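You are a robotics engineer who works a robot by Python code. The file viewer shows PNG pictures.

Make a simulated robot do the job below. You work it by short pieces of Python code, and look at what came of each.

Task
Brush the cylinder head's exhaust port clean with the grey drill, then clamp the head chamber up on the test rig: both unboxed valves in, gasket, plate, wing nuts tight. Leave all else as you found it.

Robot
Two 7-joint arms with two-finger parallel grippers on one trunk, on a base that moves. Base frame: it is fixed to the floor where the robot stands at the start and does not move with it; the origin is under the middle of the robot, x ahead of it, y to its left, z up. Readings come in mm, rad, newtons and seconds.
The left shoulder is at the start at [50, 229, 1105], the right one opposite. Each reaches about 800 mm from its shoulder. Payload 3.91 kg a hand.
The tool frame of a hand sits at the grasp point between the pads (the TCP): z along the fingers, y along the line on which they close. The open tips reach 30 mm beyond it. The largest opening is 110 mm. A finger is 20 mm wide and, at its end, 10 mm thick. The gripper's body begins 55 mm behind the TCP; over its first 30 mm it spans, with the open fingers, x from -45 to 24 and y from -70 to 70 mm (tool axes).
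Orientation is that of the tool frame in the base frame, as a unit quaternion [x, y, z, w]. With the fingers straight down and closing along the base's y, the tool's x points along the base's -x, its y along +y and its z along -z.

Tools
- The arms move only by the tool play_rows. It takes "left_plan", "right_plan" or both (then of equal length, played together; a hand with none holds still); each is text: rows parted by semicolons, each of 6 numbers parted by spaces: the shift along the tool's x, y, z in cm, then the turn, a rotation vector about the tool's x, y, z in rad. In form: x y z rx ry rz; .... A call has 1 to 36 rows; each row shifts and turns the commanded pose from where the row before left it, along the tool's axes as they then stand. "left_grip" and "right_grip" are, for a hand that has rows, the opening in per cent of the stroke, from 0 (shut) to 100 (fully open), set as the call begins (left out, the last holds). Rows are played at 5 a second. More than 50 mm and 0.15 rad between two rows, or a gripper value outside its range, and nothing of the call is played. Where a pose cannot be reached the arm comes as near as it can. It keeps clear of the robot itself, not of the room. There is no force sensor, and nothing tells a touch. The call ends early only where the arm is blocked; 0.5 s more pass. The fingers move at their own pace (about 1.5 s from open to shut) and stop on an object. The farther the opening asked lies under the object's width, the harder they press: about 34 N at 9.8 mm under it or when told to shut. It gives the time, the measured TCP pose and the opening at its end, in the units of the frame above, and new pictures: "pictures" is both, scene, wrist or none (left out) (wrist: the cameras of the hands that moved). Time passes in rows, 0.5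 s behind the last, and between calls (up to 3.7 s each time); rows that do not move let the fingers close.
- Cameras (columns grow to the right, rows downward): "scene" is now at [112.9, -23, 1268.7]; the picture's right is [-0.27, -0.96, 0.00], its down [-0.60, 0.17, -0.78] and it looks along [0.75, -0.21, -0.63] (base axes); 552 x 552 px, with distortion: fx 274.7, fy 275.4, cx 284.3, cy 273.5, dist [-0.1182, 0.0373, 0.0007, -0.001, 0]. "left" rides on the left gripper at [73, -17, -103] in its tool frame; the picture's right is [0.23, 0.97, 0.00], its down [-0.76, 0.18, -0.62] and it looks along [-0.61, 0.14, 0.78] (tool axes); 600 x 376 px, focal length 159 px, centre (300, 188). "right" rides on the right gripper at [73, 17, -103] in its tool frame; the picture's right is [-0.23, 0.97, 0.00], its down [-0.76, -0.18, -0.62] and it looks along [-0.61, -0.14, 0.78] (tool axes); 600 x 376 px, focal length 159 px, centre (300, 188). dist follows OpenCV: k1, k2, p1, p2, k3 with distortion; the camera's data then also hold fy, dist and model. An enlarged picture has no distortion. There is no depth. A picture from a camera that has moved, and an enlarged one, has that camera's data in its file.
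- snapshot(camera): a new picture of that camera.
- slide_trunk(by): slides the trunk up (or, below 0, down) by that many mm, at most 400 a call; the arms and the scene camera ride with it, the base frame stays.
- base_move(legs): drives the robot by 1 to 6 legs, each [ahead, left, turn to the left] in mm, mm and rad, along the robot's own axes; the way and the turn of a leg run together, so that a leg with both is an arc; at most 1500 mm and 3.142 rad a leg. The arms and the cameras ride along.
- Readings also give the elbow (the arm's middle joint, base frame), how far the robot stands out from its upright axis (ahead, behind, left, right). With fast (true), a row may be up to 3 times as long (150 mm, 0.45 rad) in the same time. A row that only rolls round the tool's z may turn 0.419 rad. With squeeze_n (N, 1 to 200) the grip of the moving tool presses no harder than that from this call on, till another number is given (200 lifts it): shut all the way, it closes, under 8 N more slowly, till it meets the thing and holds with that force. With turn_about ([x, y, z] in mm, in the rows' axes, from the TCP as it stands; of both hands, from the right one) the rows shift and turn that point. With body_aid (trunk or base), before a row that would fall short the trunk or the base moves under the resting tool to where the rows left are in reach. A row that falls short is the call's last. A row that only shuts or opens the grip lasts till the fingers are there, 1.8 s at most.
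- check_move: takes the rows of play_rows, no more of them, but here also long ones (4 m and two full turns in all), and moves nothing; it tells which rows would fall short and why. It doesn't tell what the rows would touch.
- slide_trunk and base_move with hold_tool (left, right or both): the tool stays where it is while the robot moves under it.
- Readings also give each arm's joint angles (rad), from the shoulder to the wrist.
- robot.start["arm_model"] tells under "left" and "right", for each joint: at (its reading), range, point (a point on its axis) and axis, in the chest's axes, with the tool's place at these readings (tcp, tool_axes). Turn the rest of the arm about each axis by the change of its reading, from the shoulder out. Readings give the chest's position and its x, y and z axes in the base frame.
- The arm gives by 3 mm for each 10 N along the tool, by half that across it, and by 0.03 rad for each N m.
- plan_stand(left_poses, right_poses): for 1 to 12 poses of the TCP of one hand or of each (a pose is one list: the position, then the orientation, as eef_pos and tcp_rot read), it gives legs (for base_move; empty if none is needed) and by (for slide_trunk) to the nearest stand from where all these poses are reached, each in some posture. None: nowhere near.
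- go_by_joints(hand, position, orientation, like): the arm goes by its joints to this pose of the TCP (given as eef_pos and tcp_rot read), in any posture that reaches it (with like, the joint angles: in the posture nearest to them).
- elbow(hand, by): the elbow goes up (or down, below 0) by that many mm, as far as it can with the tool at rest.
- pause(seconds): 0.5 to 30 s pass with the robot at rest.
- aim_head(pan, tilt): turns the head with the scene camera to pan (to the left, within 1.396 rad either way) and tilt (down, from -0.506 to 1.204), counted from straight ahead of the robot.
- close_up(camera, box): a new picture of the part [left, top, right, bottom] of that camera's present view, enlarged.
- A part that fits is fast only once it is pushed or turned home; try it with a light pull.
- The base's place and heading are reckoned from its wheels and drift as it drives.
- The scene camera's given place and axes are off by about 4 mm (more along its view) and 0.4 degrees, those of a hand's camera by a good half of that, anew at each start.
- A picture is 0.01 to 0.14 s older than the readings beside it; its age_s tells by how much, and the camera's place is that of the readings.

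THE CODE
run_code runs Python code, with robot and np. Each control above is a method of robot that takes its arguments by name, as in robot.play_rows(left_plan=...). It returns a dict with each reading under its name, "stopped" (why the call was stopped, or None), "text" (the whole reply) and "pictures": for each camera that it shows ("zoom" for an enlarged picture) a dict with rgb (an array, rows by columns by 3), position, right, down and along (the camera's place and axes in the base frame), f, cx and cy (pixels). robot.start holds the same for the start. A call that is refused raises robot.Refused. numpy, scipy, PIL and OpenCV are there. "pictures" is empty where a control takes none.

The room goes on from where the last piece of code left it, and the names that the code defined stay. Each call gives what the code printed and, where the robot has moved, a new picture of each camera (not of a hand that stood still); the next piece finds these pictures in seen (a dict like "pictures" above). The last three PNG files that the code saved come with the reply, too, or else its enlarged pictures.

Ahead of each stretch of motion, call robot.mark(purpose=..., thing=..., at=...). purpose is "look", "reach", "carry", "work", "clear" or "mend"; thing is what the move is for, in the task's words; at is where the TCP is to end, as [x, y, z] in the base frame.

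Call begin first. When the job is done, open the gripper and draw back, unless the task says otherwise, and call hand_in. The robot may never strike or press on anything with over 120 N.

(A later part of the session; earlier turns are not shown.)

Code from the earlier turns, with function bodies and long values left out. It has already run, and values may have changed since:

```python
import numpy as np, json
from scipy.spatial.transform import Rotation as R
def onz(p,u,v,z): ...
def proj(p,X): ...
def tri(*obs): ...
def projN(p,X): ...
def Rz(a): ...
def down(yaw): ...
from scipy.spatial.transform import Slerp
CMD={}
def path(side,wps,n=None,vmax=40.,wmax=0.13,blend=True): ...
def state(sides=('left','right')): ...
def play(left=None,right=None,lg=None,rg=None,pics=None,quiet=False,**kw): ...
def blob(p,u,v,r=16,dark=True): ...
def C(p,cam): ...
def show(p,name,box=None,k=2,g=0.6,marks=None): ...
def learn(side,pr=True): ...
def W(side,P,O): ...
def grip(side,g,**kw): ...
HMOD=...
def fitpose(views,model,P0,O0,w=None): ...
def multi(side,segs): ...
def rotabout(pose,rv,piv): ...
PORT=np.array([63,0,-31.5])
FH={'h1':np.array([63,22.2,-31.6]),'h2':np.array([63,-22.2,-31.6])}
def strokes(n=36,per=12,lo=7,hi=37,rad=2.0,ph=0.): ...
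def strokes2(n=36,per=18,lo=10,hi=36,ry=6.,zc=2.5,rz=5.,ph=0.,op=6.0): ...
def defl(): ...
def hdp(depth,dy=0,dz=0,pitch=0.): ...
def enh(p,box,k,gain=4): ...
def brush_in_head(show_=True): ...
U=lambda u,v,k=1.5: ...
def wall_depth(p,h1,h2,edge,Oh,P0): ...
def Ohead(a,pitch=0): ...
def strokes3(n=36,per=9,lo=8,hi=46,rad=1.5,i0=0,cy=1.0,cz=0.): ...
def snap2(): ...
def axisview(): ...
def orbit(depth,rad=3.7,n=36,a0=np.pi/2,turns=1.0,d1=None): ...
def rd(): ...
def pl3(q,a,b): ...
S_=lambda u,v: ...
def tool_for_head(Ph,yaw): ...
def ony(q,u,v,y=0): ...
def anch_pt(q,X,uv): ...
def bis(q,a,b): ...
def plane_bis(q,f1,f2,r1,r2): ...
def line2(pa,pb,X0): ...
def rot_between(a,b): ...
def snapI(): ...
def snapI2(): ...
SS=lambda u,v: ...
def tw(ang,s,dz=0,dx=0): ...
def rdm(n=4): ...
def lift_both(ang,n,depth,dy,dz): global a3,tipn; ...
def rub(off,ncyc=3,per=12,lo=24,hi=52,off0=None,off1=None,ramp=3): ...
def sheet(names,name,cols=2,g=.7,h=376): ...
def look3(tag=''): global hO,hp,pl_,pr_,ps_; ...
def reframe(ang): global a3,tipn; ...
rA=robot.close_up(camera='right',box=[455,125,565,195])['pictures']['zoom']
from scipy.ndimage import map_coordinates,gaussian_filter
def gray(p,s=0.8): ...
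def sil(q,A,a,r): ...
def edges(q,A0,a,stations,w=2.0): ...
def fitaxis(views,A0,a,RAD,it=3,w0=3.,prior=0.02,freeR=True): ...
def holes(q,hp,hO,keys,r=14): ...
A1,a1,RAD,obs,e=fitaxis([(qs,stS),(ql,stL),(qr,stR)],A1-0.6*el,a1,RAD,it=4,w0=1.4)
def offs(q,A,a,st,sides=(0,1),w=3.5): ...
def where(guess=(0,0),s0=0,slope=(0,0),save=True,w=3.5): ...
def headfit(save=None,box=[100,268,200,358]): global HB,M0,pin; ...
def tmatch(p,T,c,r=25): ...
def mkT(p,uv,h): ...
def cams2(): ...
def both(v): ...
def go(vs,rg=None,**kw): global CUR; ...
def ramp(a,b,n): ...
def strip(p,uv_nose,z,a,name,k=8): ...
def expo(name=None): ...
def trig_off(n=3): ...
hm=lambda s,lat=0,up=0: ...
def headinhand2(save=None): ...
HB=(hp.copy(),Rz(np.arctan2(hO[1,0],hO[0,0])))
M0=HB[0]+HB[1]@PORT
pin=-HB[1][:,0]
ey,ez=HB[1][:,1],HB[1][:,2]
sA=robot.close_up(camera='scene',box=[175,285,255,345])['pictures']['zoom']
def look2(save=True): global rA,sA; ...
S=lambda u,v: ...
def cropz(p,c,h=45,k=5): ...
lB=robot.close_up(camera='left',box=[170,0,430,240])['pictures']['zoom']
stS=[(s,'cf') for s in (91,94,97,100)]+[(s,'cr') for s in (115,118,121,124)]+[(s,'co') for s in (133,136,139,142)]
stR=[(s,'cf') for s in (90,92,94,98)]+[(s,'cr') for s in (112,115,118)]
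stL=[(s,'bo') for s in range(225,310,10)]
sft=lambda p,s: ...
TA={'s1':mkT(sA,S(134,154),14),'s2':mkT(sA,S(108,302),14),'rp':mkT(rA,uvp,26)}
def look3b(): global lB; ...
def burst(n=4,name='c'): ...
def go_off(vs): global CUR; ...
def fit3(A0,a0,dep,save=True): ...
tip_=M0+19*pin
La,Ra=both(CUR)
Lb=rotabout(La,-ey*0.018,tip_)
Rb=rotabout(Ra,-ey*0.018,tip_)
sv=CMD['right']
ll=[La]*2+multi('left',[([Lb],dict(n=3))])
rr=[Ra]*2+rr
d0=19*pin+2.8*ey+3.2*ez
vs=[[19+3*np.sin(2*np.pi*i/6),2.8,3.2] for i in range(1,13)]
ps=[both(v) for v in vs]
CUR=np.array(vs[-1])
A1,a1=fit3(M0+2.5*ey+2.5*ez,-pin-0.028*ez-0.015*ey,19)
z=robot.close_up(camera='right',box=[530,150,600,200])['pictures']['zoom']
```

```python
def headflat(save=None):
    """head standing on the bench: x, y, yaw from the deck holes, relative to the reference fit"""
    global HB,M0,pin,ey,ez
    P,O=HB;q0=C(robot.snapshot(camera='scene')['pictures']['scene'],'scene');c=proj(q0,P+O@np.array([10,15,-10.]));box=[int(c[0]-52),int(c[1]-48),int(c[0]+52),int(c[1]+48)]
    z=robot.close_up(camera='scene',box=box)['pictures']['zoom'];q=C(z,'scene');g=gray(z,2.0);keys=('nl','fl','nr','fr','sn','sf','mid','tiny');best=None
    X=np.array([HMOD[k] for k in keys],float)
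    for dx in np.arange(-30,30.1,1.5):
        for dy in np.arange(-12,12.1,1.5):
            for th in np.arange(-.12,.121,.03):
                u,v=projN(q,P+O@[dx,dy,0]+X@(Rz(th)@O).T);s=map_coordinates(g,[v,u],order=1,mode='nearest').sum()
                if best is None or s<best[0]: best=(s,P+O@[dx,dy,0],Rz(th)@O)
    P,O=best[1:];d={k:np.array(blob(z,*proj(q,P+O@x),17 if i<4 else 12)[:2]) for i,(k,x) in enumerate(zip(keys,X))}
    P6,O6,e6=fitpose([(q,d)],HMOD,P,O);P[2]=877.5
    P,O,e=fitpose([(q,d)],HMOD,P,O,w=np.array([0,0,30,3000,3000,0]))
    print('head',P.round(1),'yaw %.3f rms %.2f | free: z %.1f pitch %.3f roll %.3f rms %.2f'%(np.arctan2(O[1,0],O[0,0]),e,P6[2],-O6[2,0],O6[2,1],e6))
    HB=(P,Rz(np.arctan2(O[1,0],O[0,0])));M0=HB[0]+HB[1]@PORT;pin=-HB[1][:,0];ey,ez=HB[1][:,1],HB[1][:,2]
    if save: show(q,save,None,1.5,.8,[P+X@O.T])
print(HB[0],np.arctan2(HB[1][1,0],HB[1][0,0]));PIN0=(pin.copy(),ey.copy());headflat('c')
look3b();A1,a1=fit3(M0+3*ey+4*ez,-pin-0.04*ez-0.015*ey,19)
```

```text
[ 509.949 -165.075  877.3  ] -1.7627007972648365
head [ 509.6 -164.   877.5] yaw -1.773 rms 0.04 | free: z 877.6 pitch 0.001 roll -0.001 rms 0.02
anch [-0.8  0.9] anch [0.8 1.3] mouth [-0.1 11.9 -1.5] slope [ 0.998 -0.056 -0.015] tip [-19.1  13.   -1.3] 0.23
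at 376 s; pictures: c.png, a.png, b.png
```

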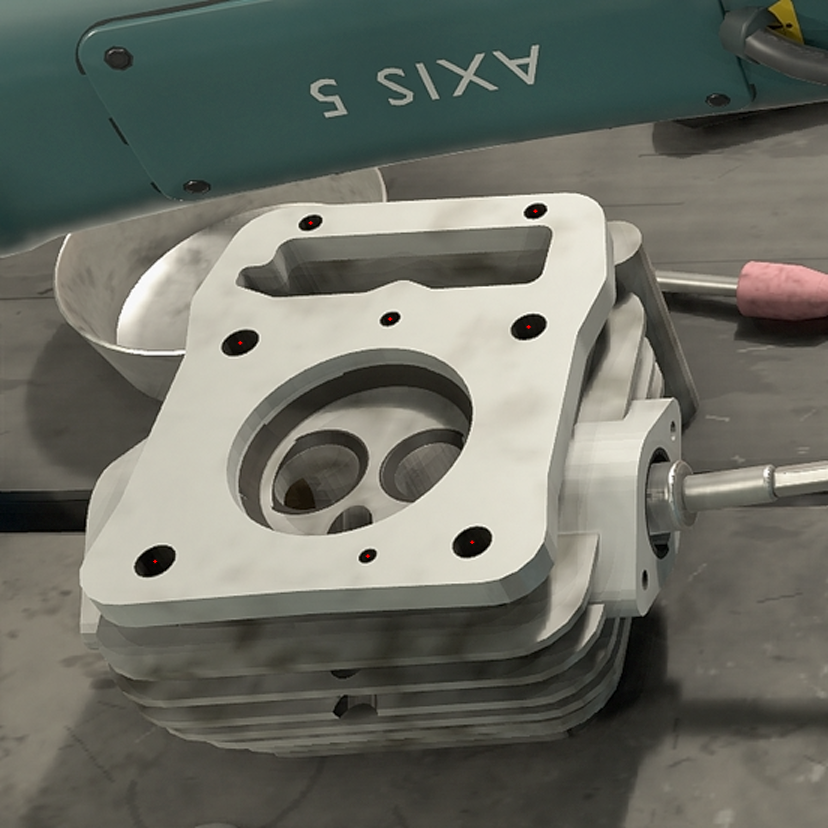

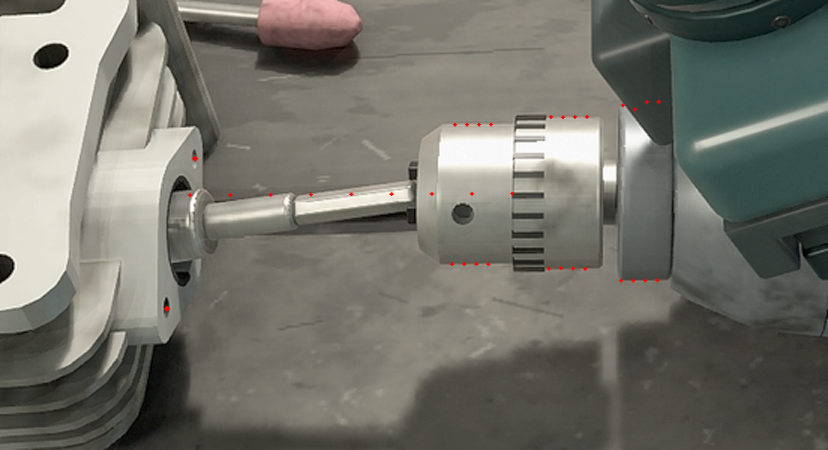

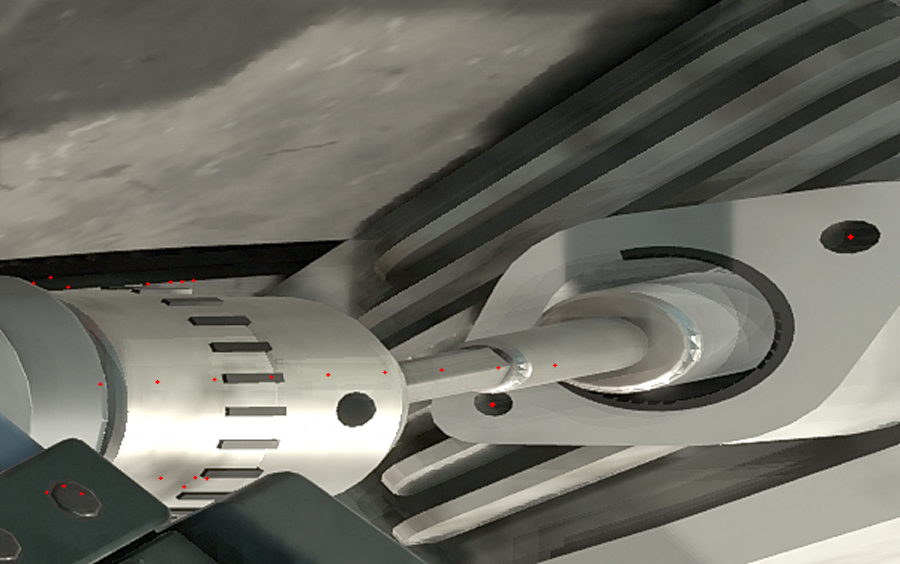

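```python
A1,a1=fit3(M0+3*ey+9*ez,-pin-0.06*ez-0.01*ey,19);state()
```

```text
anch [-0.8  0.9] anch [0.8 1.3] mouth [ 0.1  0.9 10.9] slope [ 0.998  0.007 -0.069] tip [-18.9   0.8  12.2] 0.27
left pos [ 462.8 -404.1  845.9] dP [3.7 1.5 1.5] dR [ 0.004 -0.009  0.015] w 71.3 q [ 1.27  0.43 -1.47  1.82 -1.81  1.25 -0.12]
right pos [ 393.9 -481.6  859.5] dP [-1.   0.4 -0.1] dR [ 0.001  0.005 -0.006] w 64.5 q [ 1.46  0.73 -1.7   2.3   1.06 -1.44  1.4 ]
at 376 s; pictures: a.png, b.png
```

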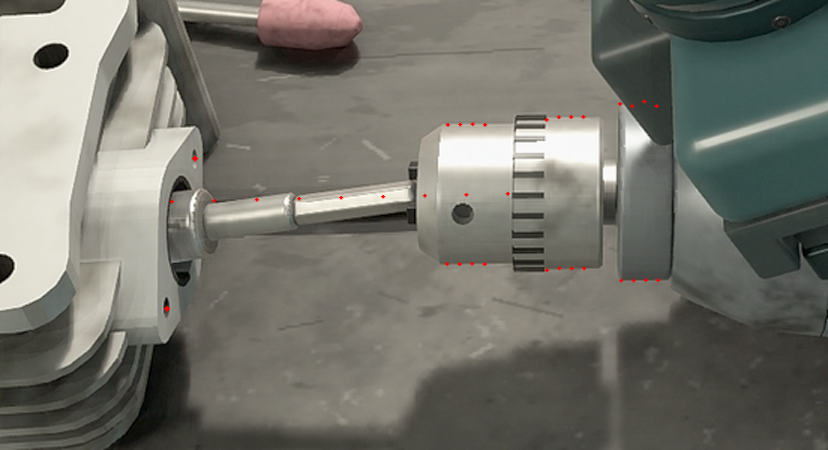

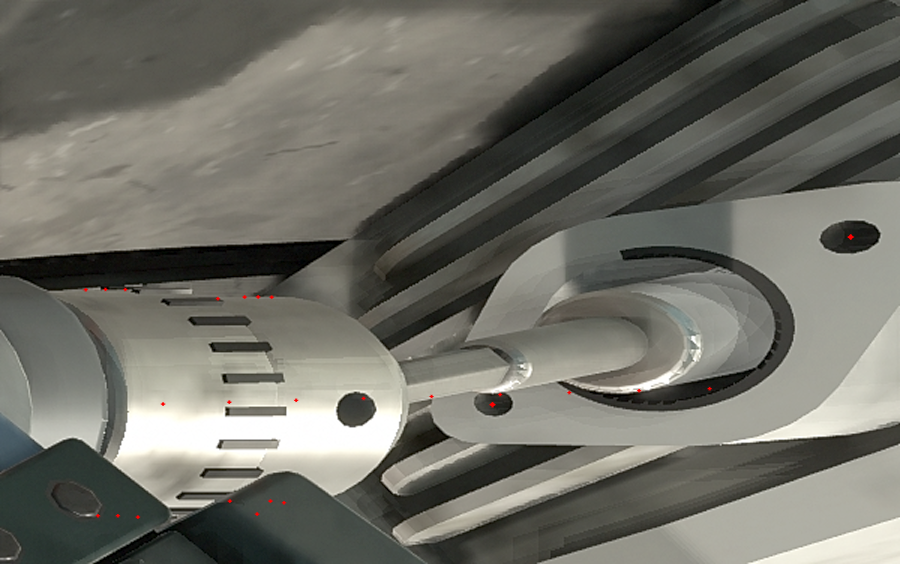

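```python
La,Ra=both(CUR);rear=M0-303*pin;rear[2]=800
Lb=rotabout(La,-ey*0.039,rear);Lb=(Lb[0]-1.3*ey,Rz(-0.006)@Lb[1])
Rb=rotabout(Ra,ey*0.05,Ra[0]);Rb=(Rb[0]+[0,0,-14]-1.0*ey+0.8*pin,Rb[1])
d0=19*pin-2*ez;DL=(Lb[0]-d0,Lb[1]);DR=(Rb[0]-d0,Rb[1]);CUR=np.array([19,0,-2.])
def go_open(vs):
    global CUR
    ps=[both(v) for v in vs];r=play(left=[p[0] for p in ps],right=[sft(p[1],5.0) for p in ps],rg=63,quiet=True);CUR=np.array(vs[-1],float)
robot.mark(purpose='mend',thing='brush bit: seat it in the chuck with the port',at=list(both((42,0,-2))[0][0]))
vs=ramp([21,0,-2],[42,0,-2],7);ps=[both(v) for v in vs];p0=both([21,0,-2])
play(left=multi('left',[([p0[0]],dict(n=4))])+[p[0] for p in ps],right=multi('right',[([sft(p0[1],5)],dict(n=4))])+[sft(p[1],5) for p in ps],rg=63);CUR=np.array(vs[-1])
SBOX=[165,280,275,350];RBOX=[450,120,590,207]
look3b();A1,a1=fit3(M0-3.4*ez,-pin-0.03*ez,42)
```

```text
left pos [ 466.3 -380.9  839. ] dP [ 3.3  0.4 -0.8] dR [-0.001  0.006  0.019] w 71.3 q [ 1.23  0.52 -1.45  1.87 -1.8   1.2  -0.17]
right pos [ 399.5 -458.2  844.1] dP [ 0.6 -1.4 -1.7] dR [-0.     0.006 -0.004] w 69.9 q [ 1.42  0.67 -1.72  2.26  1.   -1.39  1.45]
anch [-11.8   3.4] anch [ 23.9 -12.8] mouth [ 0.1 -0.3 -1.2] slope [ 0.999  0.013 -0.031] tip [-41.9  -0.9   0.1] 0.31
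at 378 s; pictures: scene, right, left, a.png, b.png
```

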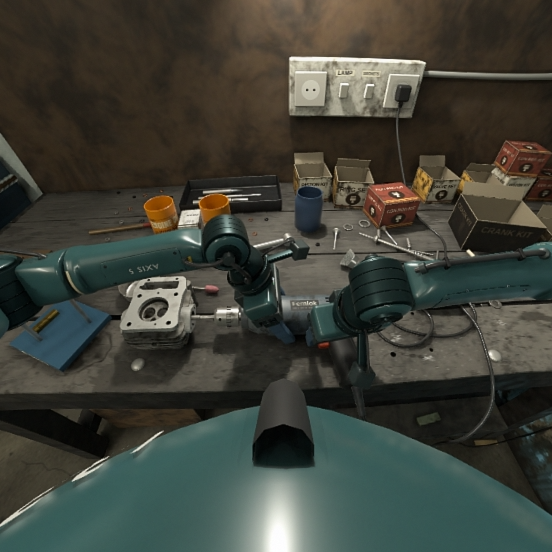

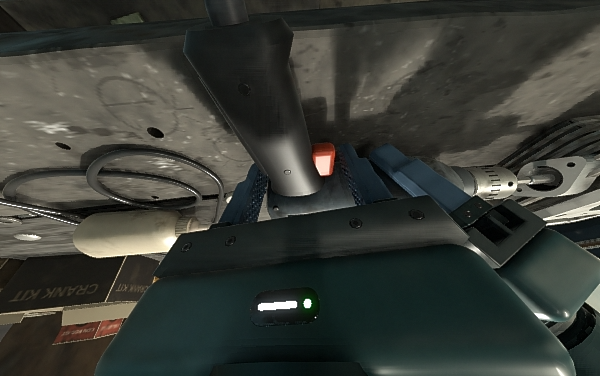

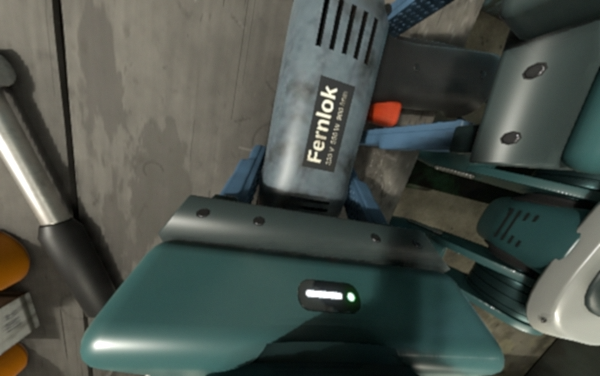

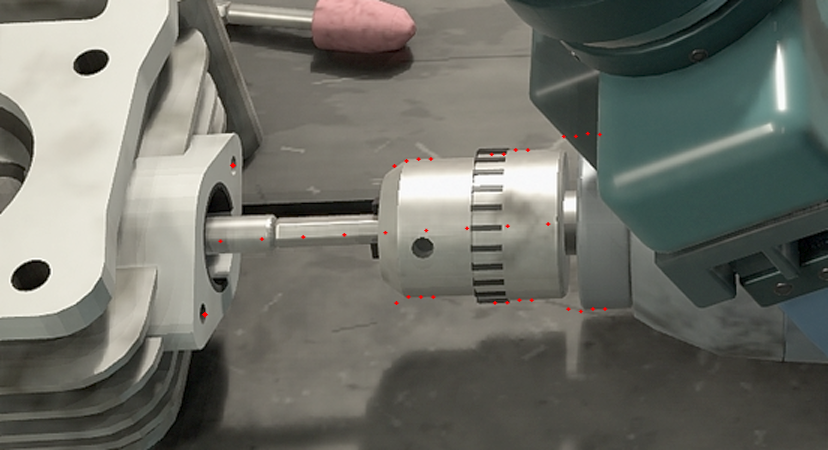

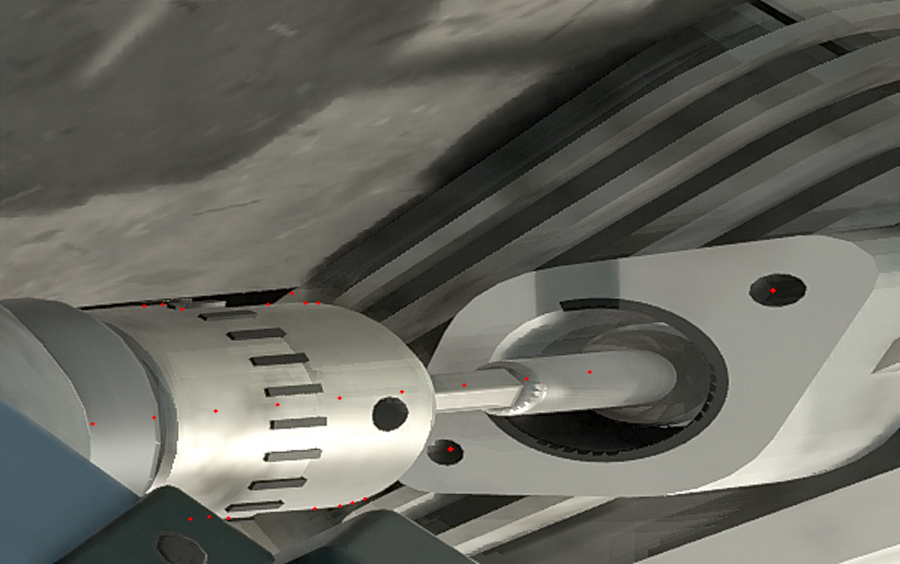

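```python
headflat()
robot.mark(purpose='mend',thing='brush bit: seat it in the chuck with the port',at=list(both((56,0,-2.5))[0][0]))
pin0,ey0=pin,ey
pin=-Rz(-1.773)[:,0];ey=Rz(-1.773)[:,1]
go([[42,0,-2]]*2+ramp([42,0,-2],[58,0.5,-2.5],10),rg=0)
look2(False);show(sA,'c',[0,130,552,430],1.5,.7)
go_open([CUR]*4);pin1,ey1=pin,ey
headflat();look3b();show(sA,'a',[0,130,552,430],1.5,.7);show(rA,'b',None,1.5,.7)
```

```text
head [ 510.3 -160.1  877.5] yaw -1.784 rms 0.04 | free: z 877.6 pitch 0.001 roll -0.001 rms 0.02
head [ 513.4 -149.4  877.5] yaw -1.814 rms 0.04 | free: z 877.6 pitch 0.001 roll -0.001 rms 0.02
at 383 s; pictures: scene, right, left, c.png, a.png, b.png
```

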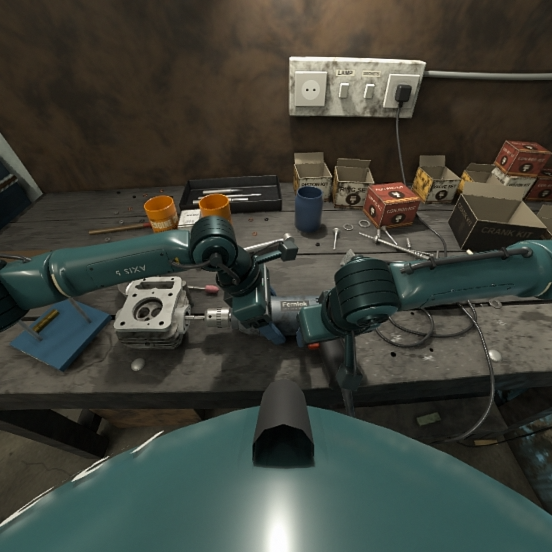

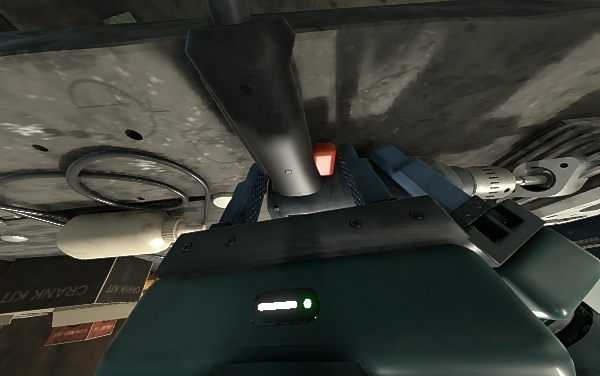

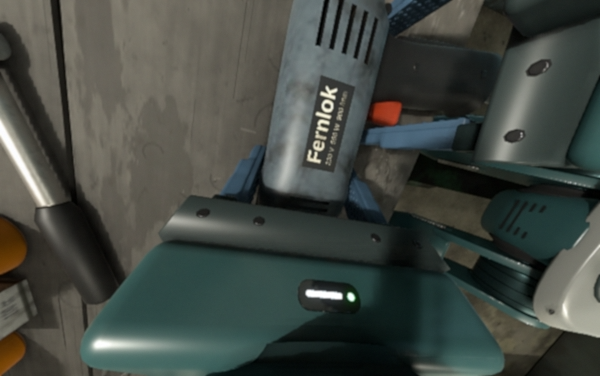

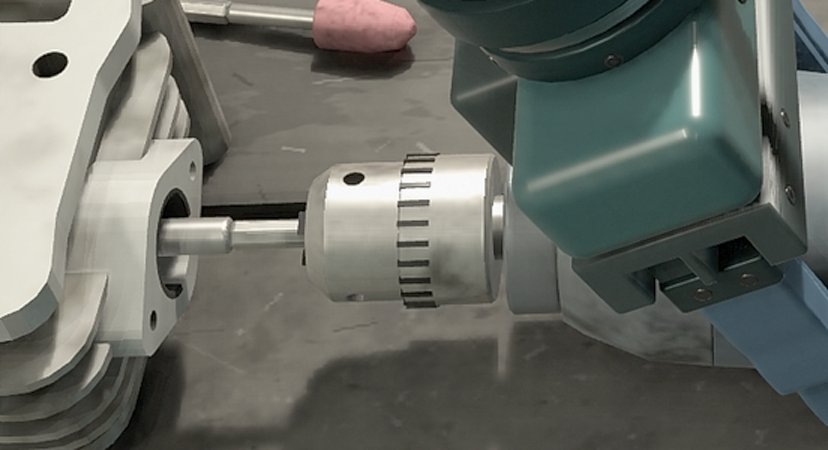

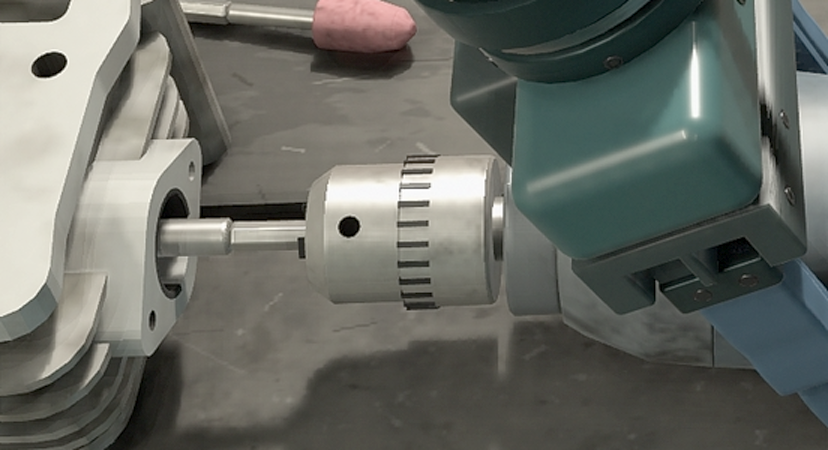

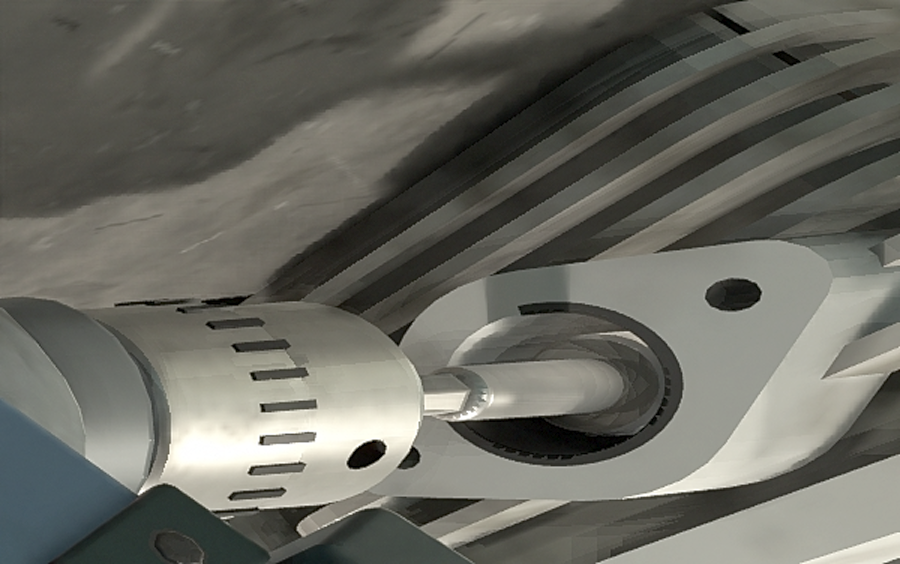

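```python
pin_d,ey_d=-Rz(-1.773)[:,0],Rz(-1.773)[:,1]
La,Ra=CMD['left'],CMD['right']
L1=(La[0]+[0,0,-5],La[1]);R1=(Ra[0]+[0,0,-1],Ra[1])
L2=(L1[0]-53*pin_d,L1[1]);R2=(R1[0]-53*pin_d,R1[1])
robot.mark(purpose='mend',thing='grey drill: lay it down to seat the brush bit',at=list(L2[0]))
play(left=multi('left',[([L1],dict(n=2)),([L2],dict(n=7)),([(L2[0]+[0,0,-4],L2[1])],dict(n=2))]),right=multi('right',[([R1],dict(n=2)),([R2],dict(n=7))]))
SBOX=[172,280,282,350];RBOX=[470,125,600,206];look3b()
show(sA,'a',[0,130,552,430],1.5,.7);show(rA,'b',None,1.5,.7)
```

```text
left pos [ 459.7 -414.4  836.1] dP [3.6 3.2 5.8] dR [-0.008 -0.017  0.006] w 71.3 q [ 1.23  0.41 -1.47  1.8  -1.84  1.19 -0.14]
right pos [ 391.4 -492.   844.5] dP [-0.6  1.1  0.2] dR [ 0.003 -0.     0.003] w 69.6 q [ 1.43  0.81 -1.73  2.3   1.   -1.33  1.36]
at 385 s; pictures: scene, right, left, a.png, b.png
```

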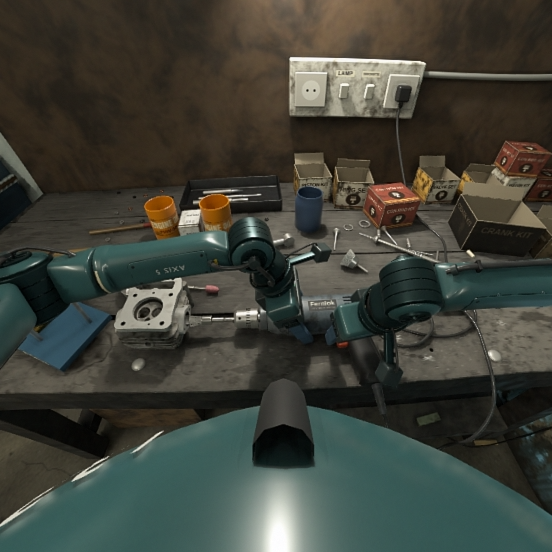

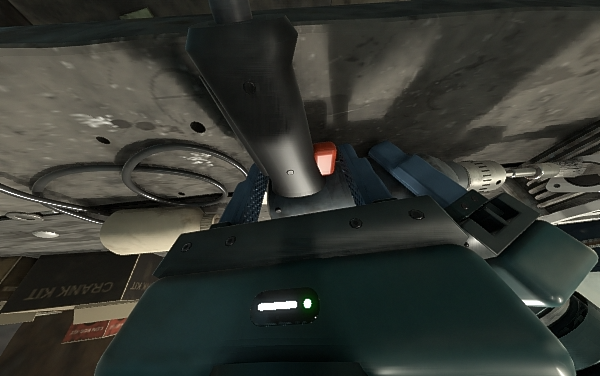

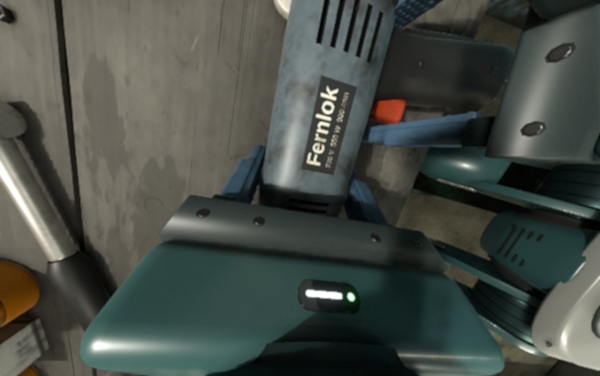

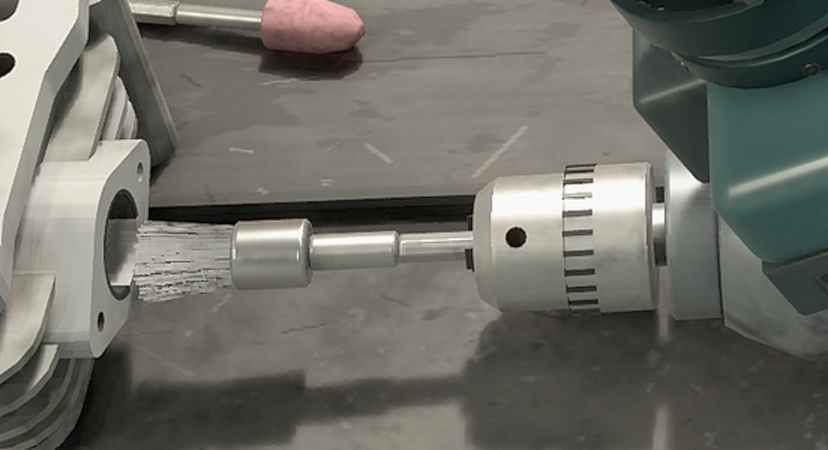

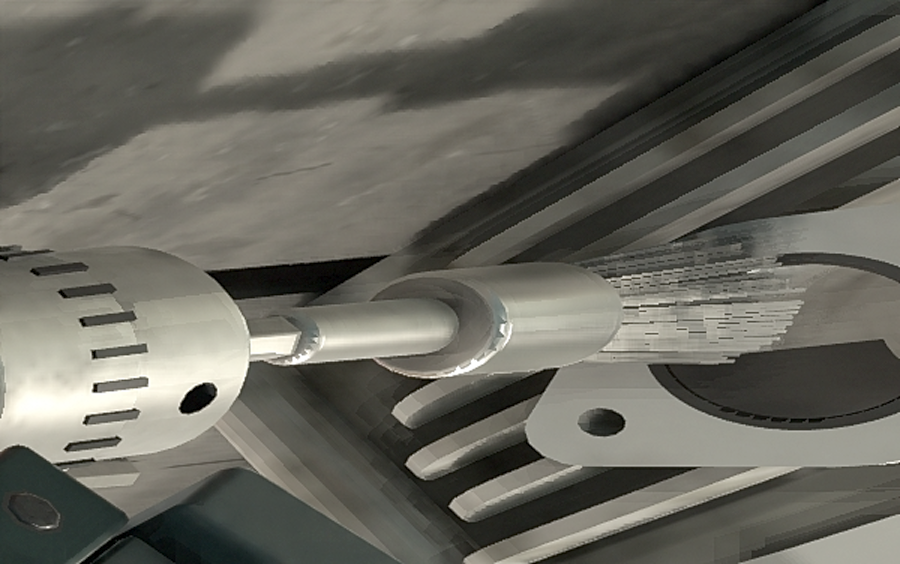

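```python
headflat()
qs=C(sA,'scene');qr=C(rA,'right')
Fc=onz(qs,*S(272,253.5),836.);Nn=onz(qs,*S(482,243),835.5);print(Fc,Nn,tri((qs,*S(236,255)),(qr,*U(575,313))),(Fc-Nn)/np.linalg.norm(Fc-Nn))
Of=down(np.arctan2(pin_d[1],pin_d[0]))
robot.mark(purpose='mend',thing='brush bit: push it home in the chuck',at=list(Fc))
La=CMD['left'];up=(La[0]-La[1][:,2]*74+[0,0,6],La[1]);pre=W('left',Fc+[0,0,48],Of)
play(left=[La]*2+multi('left',[([up],dict(n=4))]),lg=88,quiet=True)
play(left=multi('left',[([(up[0]+60*pin_d,Slerp([0,1],R.from_matrix([up[1],pre[1]]))(.6).as_matrix()),pre],dict(vmax=30))]),lg=45)
learn('left')
lF=robot.close_up(camera='left',box=[200,0,420,140])['pictures']['zoom'];show(C(lF,'left'),'a',None,1.5,.7,[np.array([Fc-s*pin_d for s in range(-30,90,10)])])
look2(False);show(sA,'b',[0,130,552,430],1.5,.7)
```

```text
head [ 513.6 -149.4  877.5] yaw -1.811 rms 1.09 | free: z 878.9 pitch -0.015 roll 0.004 rms 1.10
[ 492.577 -244.115  836.   ] [ 481.835 -294.945  835.5  ] (array([ 494.099, -235.173,  835.722]), [0.6, 0.6]) [0.207 0.978 0.01 ]
left pos [ 492.7 -243.3  884.8] dP [1.6 2.2 1.1] dR [ 0.    -0.001 -0.001] w 49.1 q [ 1.43  0.74 -1.49  2.01 -1.67  1.6  -0.22]
left true [ 493.88 -244.63  884.14] cmd-true [-2.8  -0.89 -0.44] [-0. -0.  0.]
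at 389 s; pictures: scene, left, a.png, b.png
```

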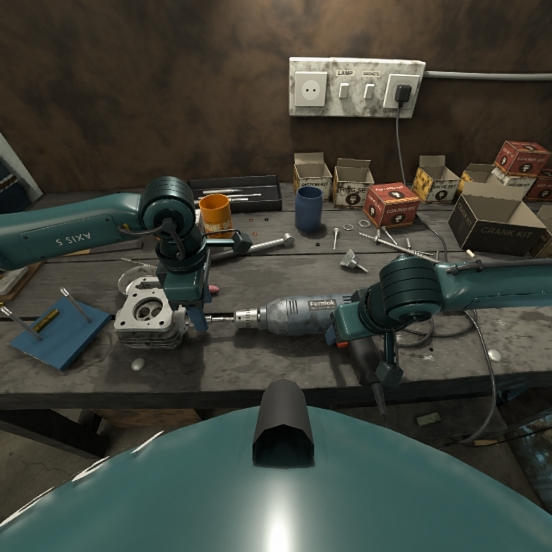

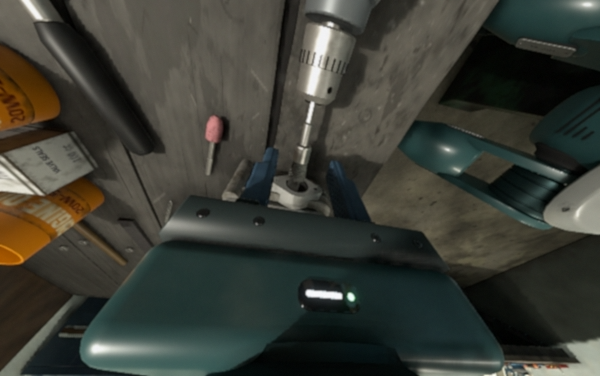

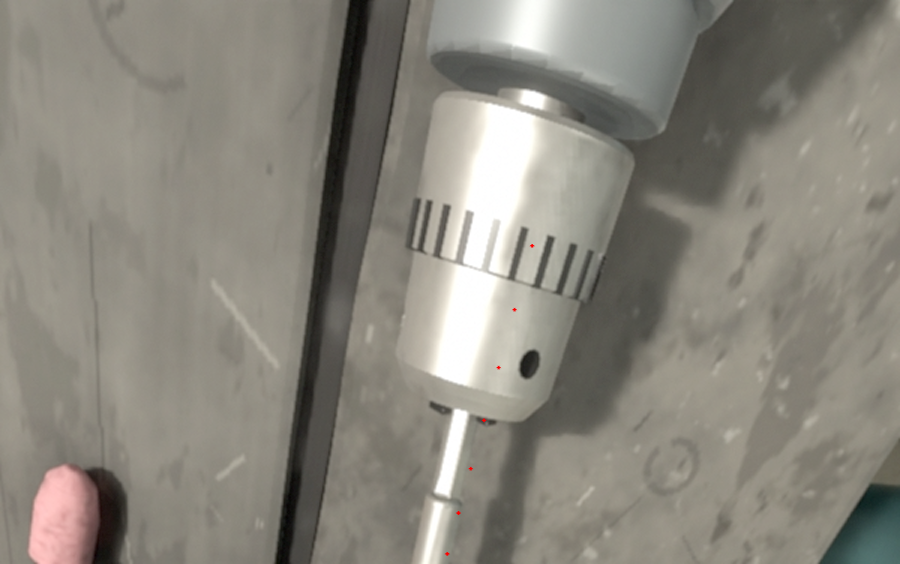

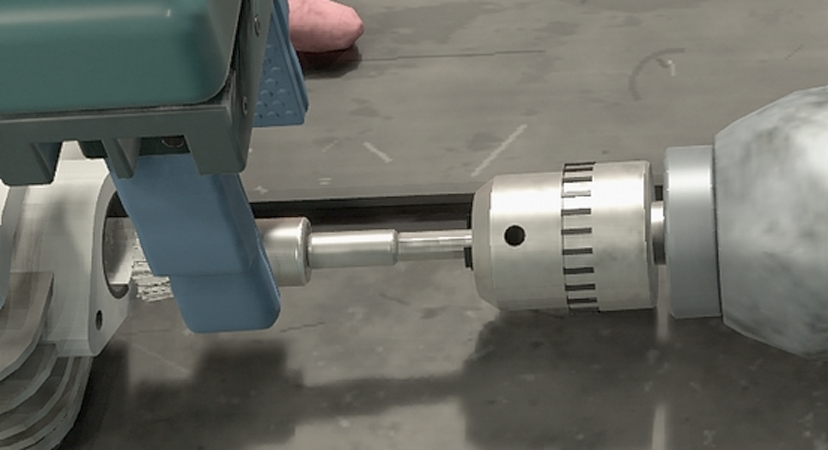

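```python
RAD['fe']=8.65
def fitbit(N0,a0,expo,save=True,lbox=[230,20,390,190],w0=2.5):
    """N0: guess of chuck nose, a0: direction from tip to drill"""
    global sA,lF
    sA=robot.close_up(camera='scene',box=SBOX)['pictures']['zoom'];lF=robot.close_up(camera='left',box=lbox)['pictures']['zoom']
    qs=C(sA,'scene');ql=C(lF,'left')
    ch=[(s,'cf') for s in (7,10,13,16)]+[(s,'cr') for s in (33,36,39,42)]
    A,a,_,ob1,e1=fitaxis([(qs,ch),(ql,ch)],N0,a0,dict(RAD),it=4,w0=w0,freeR=False)
    bt=[(-expo-s,'sh') for s in (4,7,10,13,16)]+[(-expo-s,'fe') for s in (27,31,35)]
    B,b,_,ob2,e2=fitaxis([(qs,bt),(ql,bt)],A,a,dict(RAD),it=4,w0=w0,freeR=False)
    e1_=np.cross(a,[0,0,-1.]);e1_/=np.linalg.norm(e1_);Mx=np.c_[a,e1_,np.cross(a,e1_)]
    print('chuck',A.round(1),a.round(3),'| bit off at nose',(Mx.T@(B-A)).round(1),'at ferrule',(Mx.T@(B-(expo+32)*b-A)).round(1),round(e1,2),round(e2,2))
    if save:
        for i,(q,nm) in enumerate(((qs,'a'),(ql,'b'))): show(q,nm,[0,130,552,430] if nm=='a' else None,1.5,.7,[np.array([o[3] for o in ob1[i][1]+ob2[i][1]])])
    return A,a,B,b
A,a,B,b=fitbit(onz(C(sA,'scene'),*S(480,242),831.),-pin_d,18.5)
```

```text
chuck [ 486.2 -295.   828.8] [-0.203 -0.979  0.003] | bit off at nose [ 0.   0.4 -0.2] at ferrule [-50.3  -1.6   3.8] 0.04 0.1
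at 389 s; pictures: a.png, b.png
```

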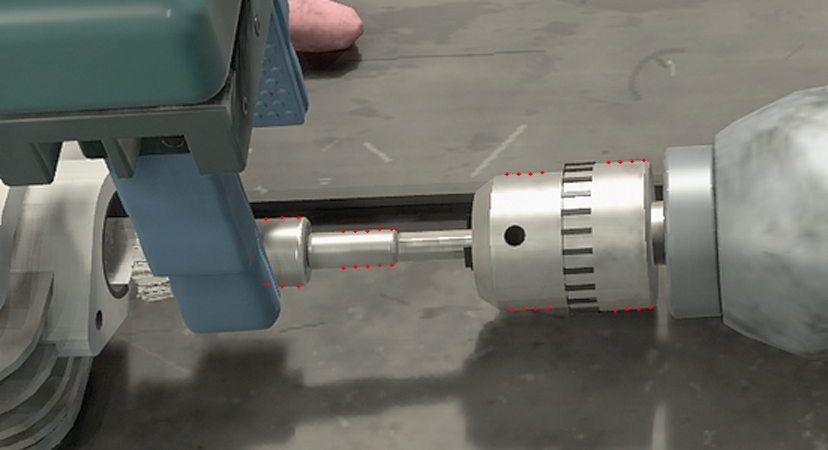

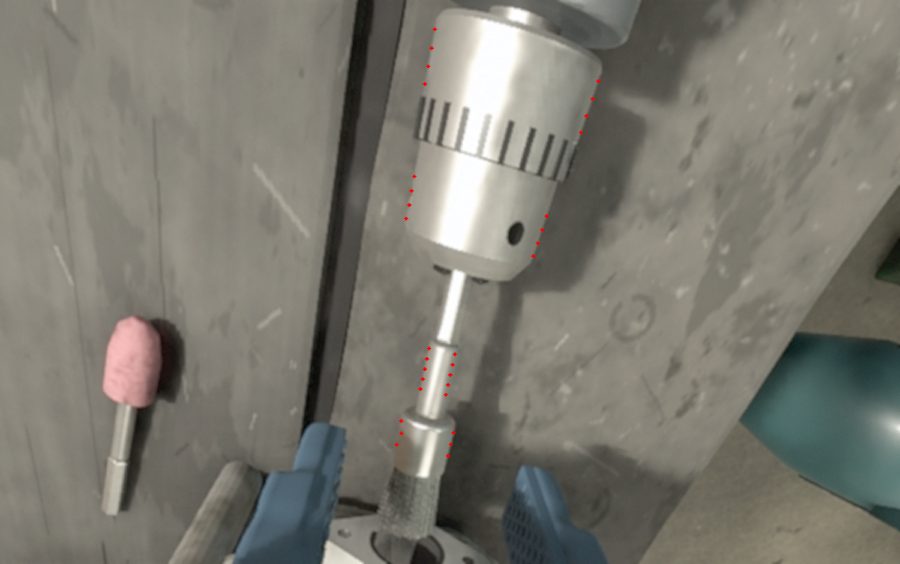

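```python
Fc=B-50.5*b;Fs=A-50.5*a;Of=down(np.arctan2(-a[1],-a[0]))
gp=W('left',Fc+[0,0,8]+1.5*a,Of)
play(left=multi('left',[([gp],dict(n=5))]),lg=35,quiet=True);grip('left',0)
st_=W('left',Fs+[0,0,8]+1.5*a,Of);hmF=lambda s:(st_[0]+s*a,st_[1])
play(left=multi('left',[([hmF(0)],dict(n=2)),([hmF(11)],dict(n=6))]));state(['right'])
A2,a2,B2,b2=fitbit(A,a,13,lbox=[230,0,400,170])
```

```text
left pos [ 494.3 -245.9  840.5] dP [2.6 1.8 0.6] dR [-0.004 -0.004  0.002] w 16.1 q [ 1.35  0.73 -1.54  1.98 -1.78  1.52 -0.24]
left pos [ 495.1 -250.8  836.3] dP [4.  7.8 0.1] dR [ 0.009 -0.001  0.005] w 16.1 q [ 1.34  0.7  -1.55  1.96 -1.78  1.53 -0.23]
right pos [ 391.7 -494.4  843.4] dP [-0.3 -1.3 -0.9] dR [-0.004  0.004 -0.004] w 70.5 q [ 1.43  0.81 -1.73  2.31  1.   -1.34  1.36]
chuck [ 485.5 -294.8  830.9] [-0.208 -0.978  0.035] | bit off at nose [0.  0.8 2.5] at ferrule [-44.9  -1.1  -0.3] 0.11 0.16
at 393 s; pictures: scene, left, a.png, b.png
```

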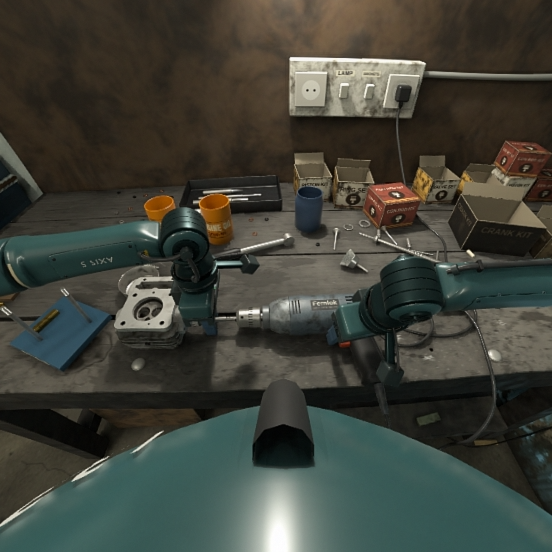

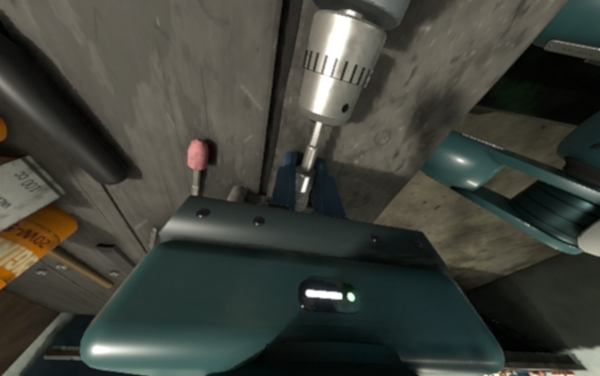

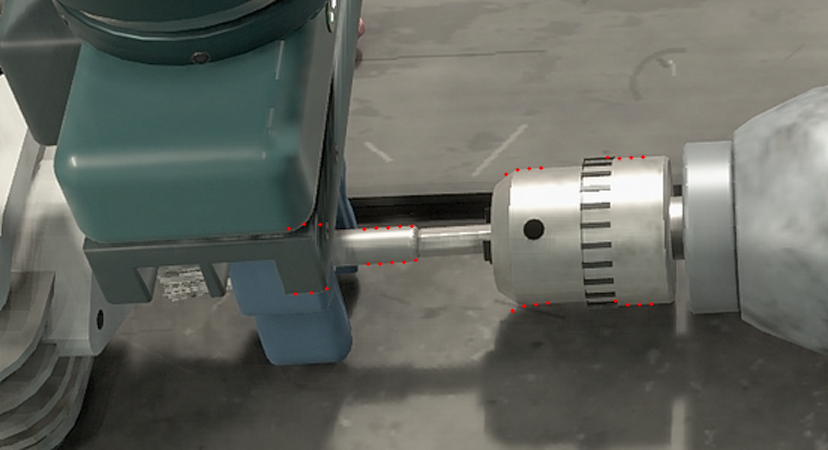

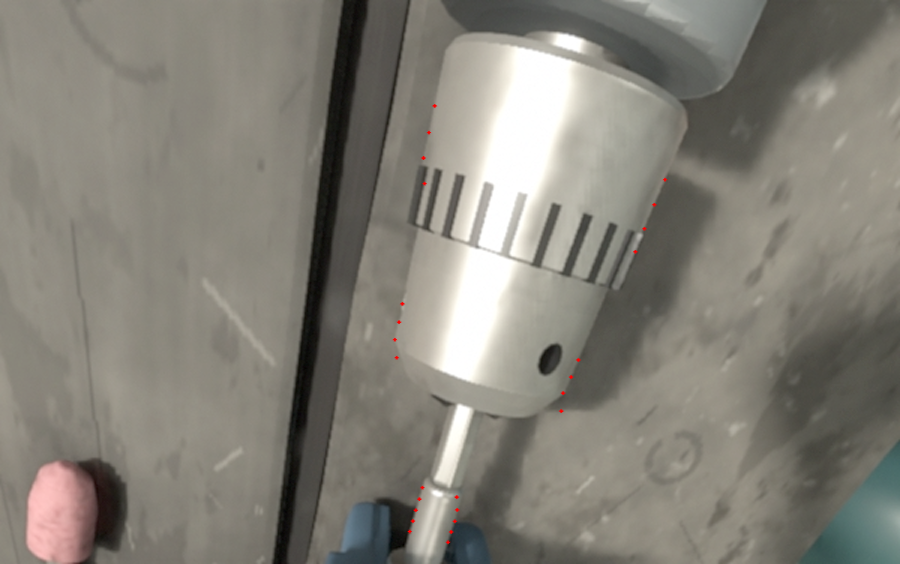

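```python
def fitbit(N0,a0,expo,save=True,lbox=[230,0,400,170],w0=2.5,fe=()):
    global sA,lF
    sA=robot.close_up(camera='scene',box=SBOX)['pictures']['zoom'];lF=robot.close_up(camera='left',box=lbox)['pictures']['zoom']
    qs=C(sA,'scene');ql=C(lF,'left')
    ch=[(s,'cf') for s in (7,10,13,16)]+[(s,'cr') for s in (33,36,39,42)]
    A,a,_,ob1,e1=fitaxis([(qs,ch+[(s,'co') for s in (52,55,58)]),(ql,ch)],N0,a0,dict(RAD),it=4,w0=w0,freeR=False)
    bt=[(-expo-s,'sh') for s in (3,6,9,12,15)]+[(-expo-s,'fe') for s in fe]
    B,b,_,ob2,e2=fitaxis([(qs,bt),(ql,bt)],A,a,dict(RAD),it=4,w0=w0,freeR=False,prior=0.1)
    e1_=np.cross(a,[0,0,-1.]);e1_/=np.linalg.norm(e1_);Mx=np.c_[a,e1_,np.cross(a,e1_)]
    print('chuck',A.round(1),a.round(3),'| bit off (far,up) at nose',(Mx.T@(B-A)).round(1)[1:],'mid shaft',(Mx.T@(B-(expo+9)*b-A)).round(1)[1:],'ferrule',(Mx.T@(B-(expo+32)*b-A)).round(1)[1:],round(e1,2),round(e2,2))
    if save:
        for i,(q,nm) in enumerate(((qs,'a'),(ql,'b'))): show(q,nm,[0,130,552,430] if nm=='a' else None,1.5,.7,[np.array([o[3] for o in ob1[i][1]+ob2[i][1]]),np.array([A-s*a for s in range(0,50,10)])])
    return A,a,B,b
A2,a2,B2,b2=fitbit(A+5*a+[0,0,2],a,18.5)
z=robot.close_up(camera='right',box=[470,125,600,206])['pictures']['zoom'];show(z,'c',None,1.5,.7)
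```

```text
chuck [ 484.7 -299.8  831.3] [-0.212 -0.977  0.003] | bit off (far,up) at nose [-0.1 -0.4] mid shaft [-0.5  0.1] ferrule [-0.8  0.5] 0.05 0.07
at 393 s; pictures: a.png, b.png, c.png
```

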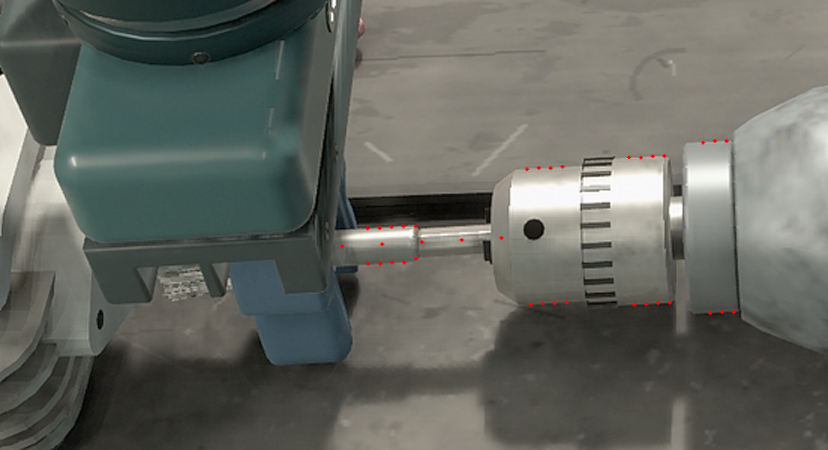

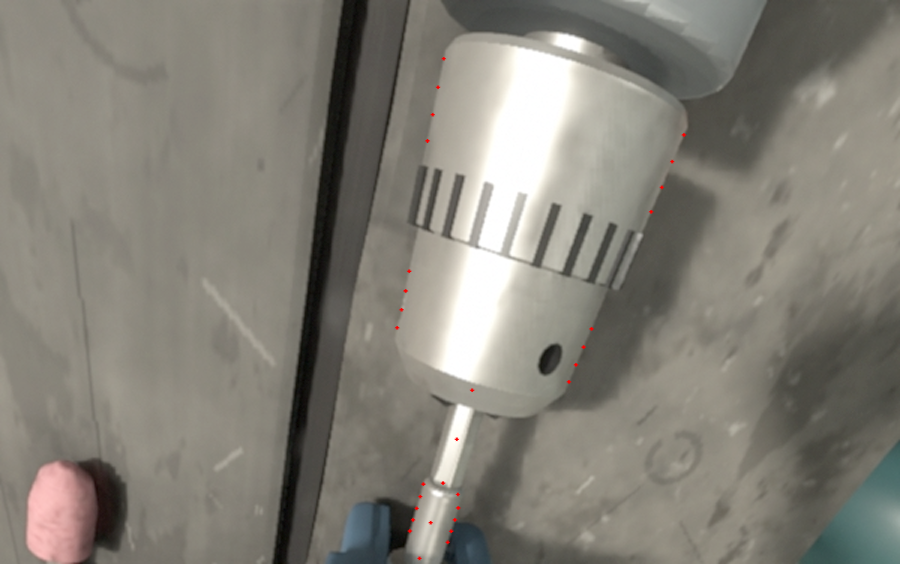

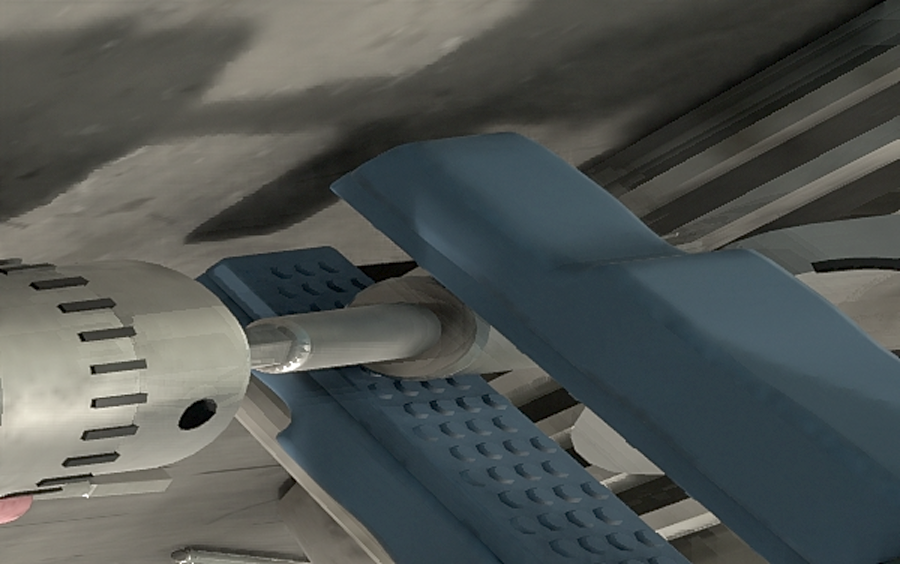

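```python
q0=C(robot.snapshot(camera='scene')['pictures']['scene'],'scene');c=proj(q0,A2-5*a2);print(c)
z=robot.close_up(camera='scene',box=[int(c[0])-20,int(c[1])-20,int(c[0])+20,int(c[1])+20])['pictures']['zoom'];show(z,'a',[170,200,400,350],4,.7)
q0=C(robot.snapshot(camera='left')['pictures']['left'],'left');c=proj(q0,A2-5*a2);print(c)
z=robot.close_up(camera='left',box=[int(c[0])-40,int(c[1])-25,int(c[0])+40,int(c[1])+25])['pictures']['zoom'];show(z,'b',[200,80,420,300],4,1.3)
sheet(['ck1','CK_l','ck2','i_l'],'c',2,g=1)
```

```text
[234.935 318.4  ]
[319.089 125.004]
at 393 s; pictures: a.png, b.png, c.png
```

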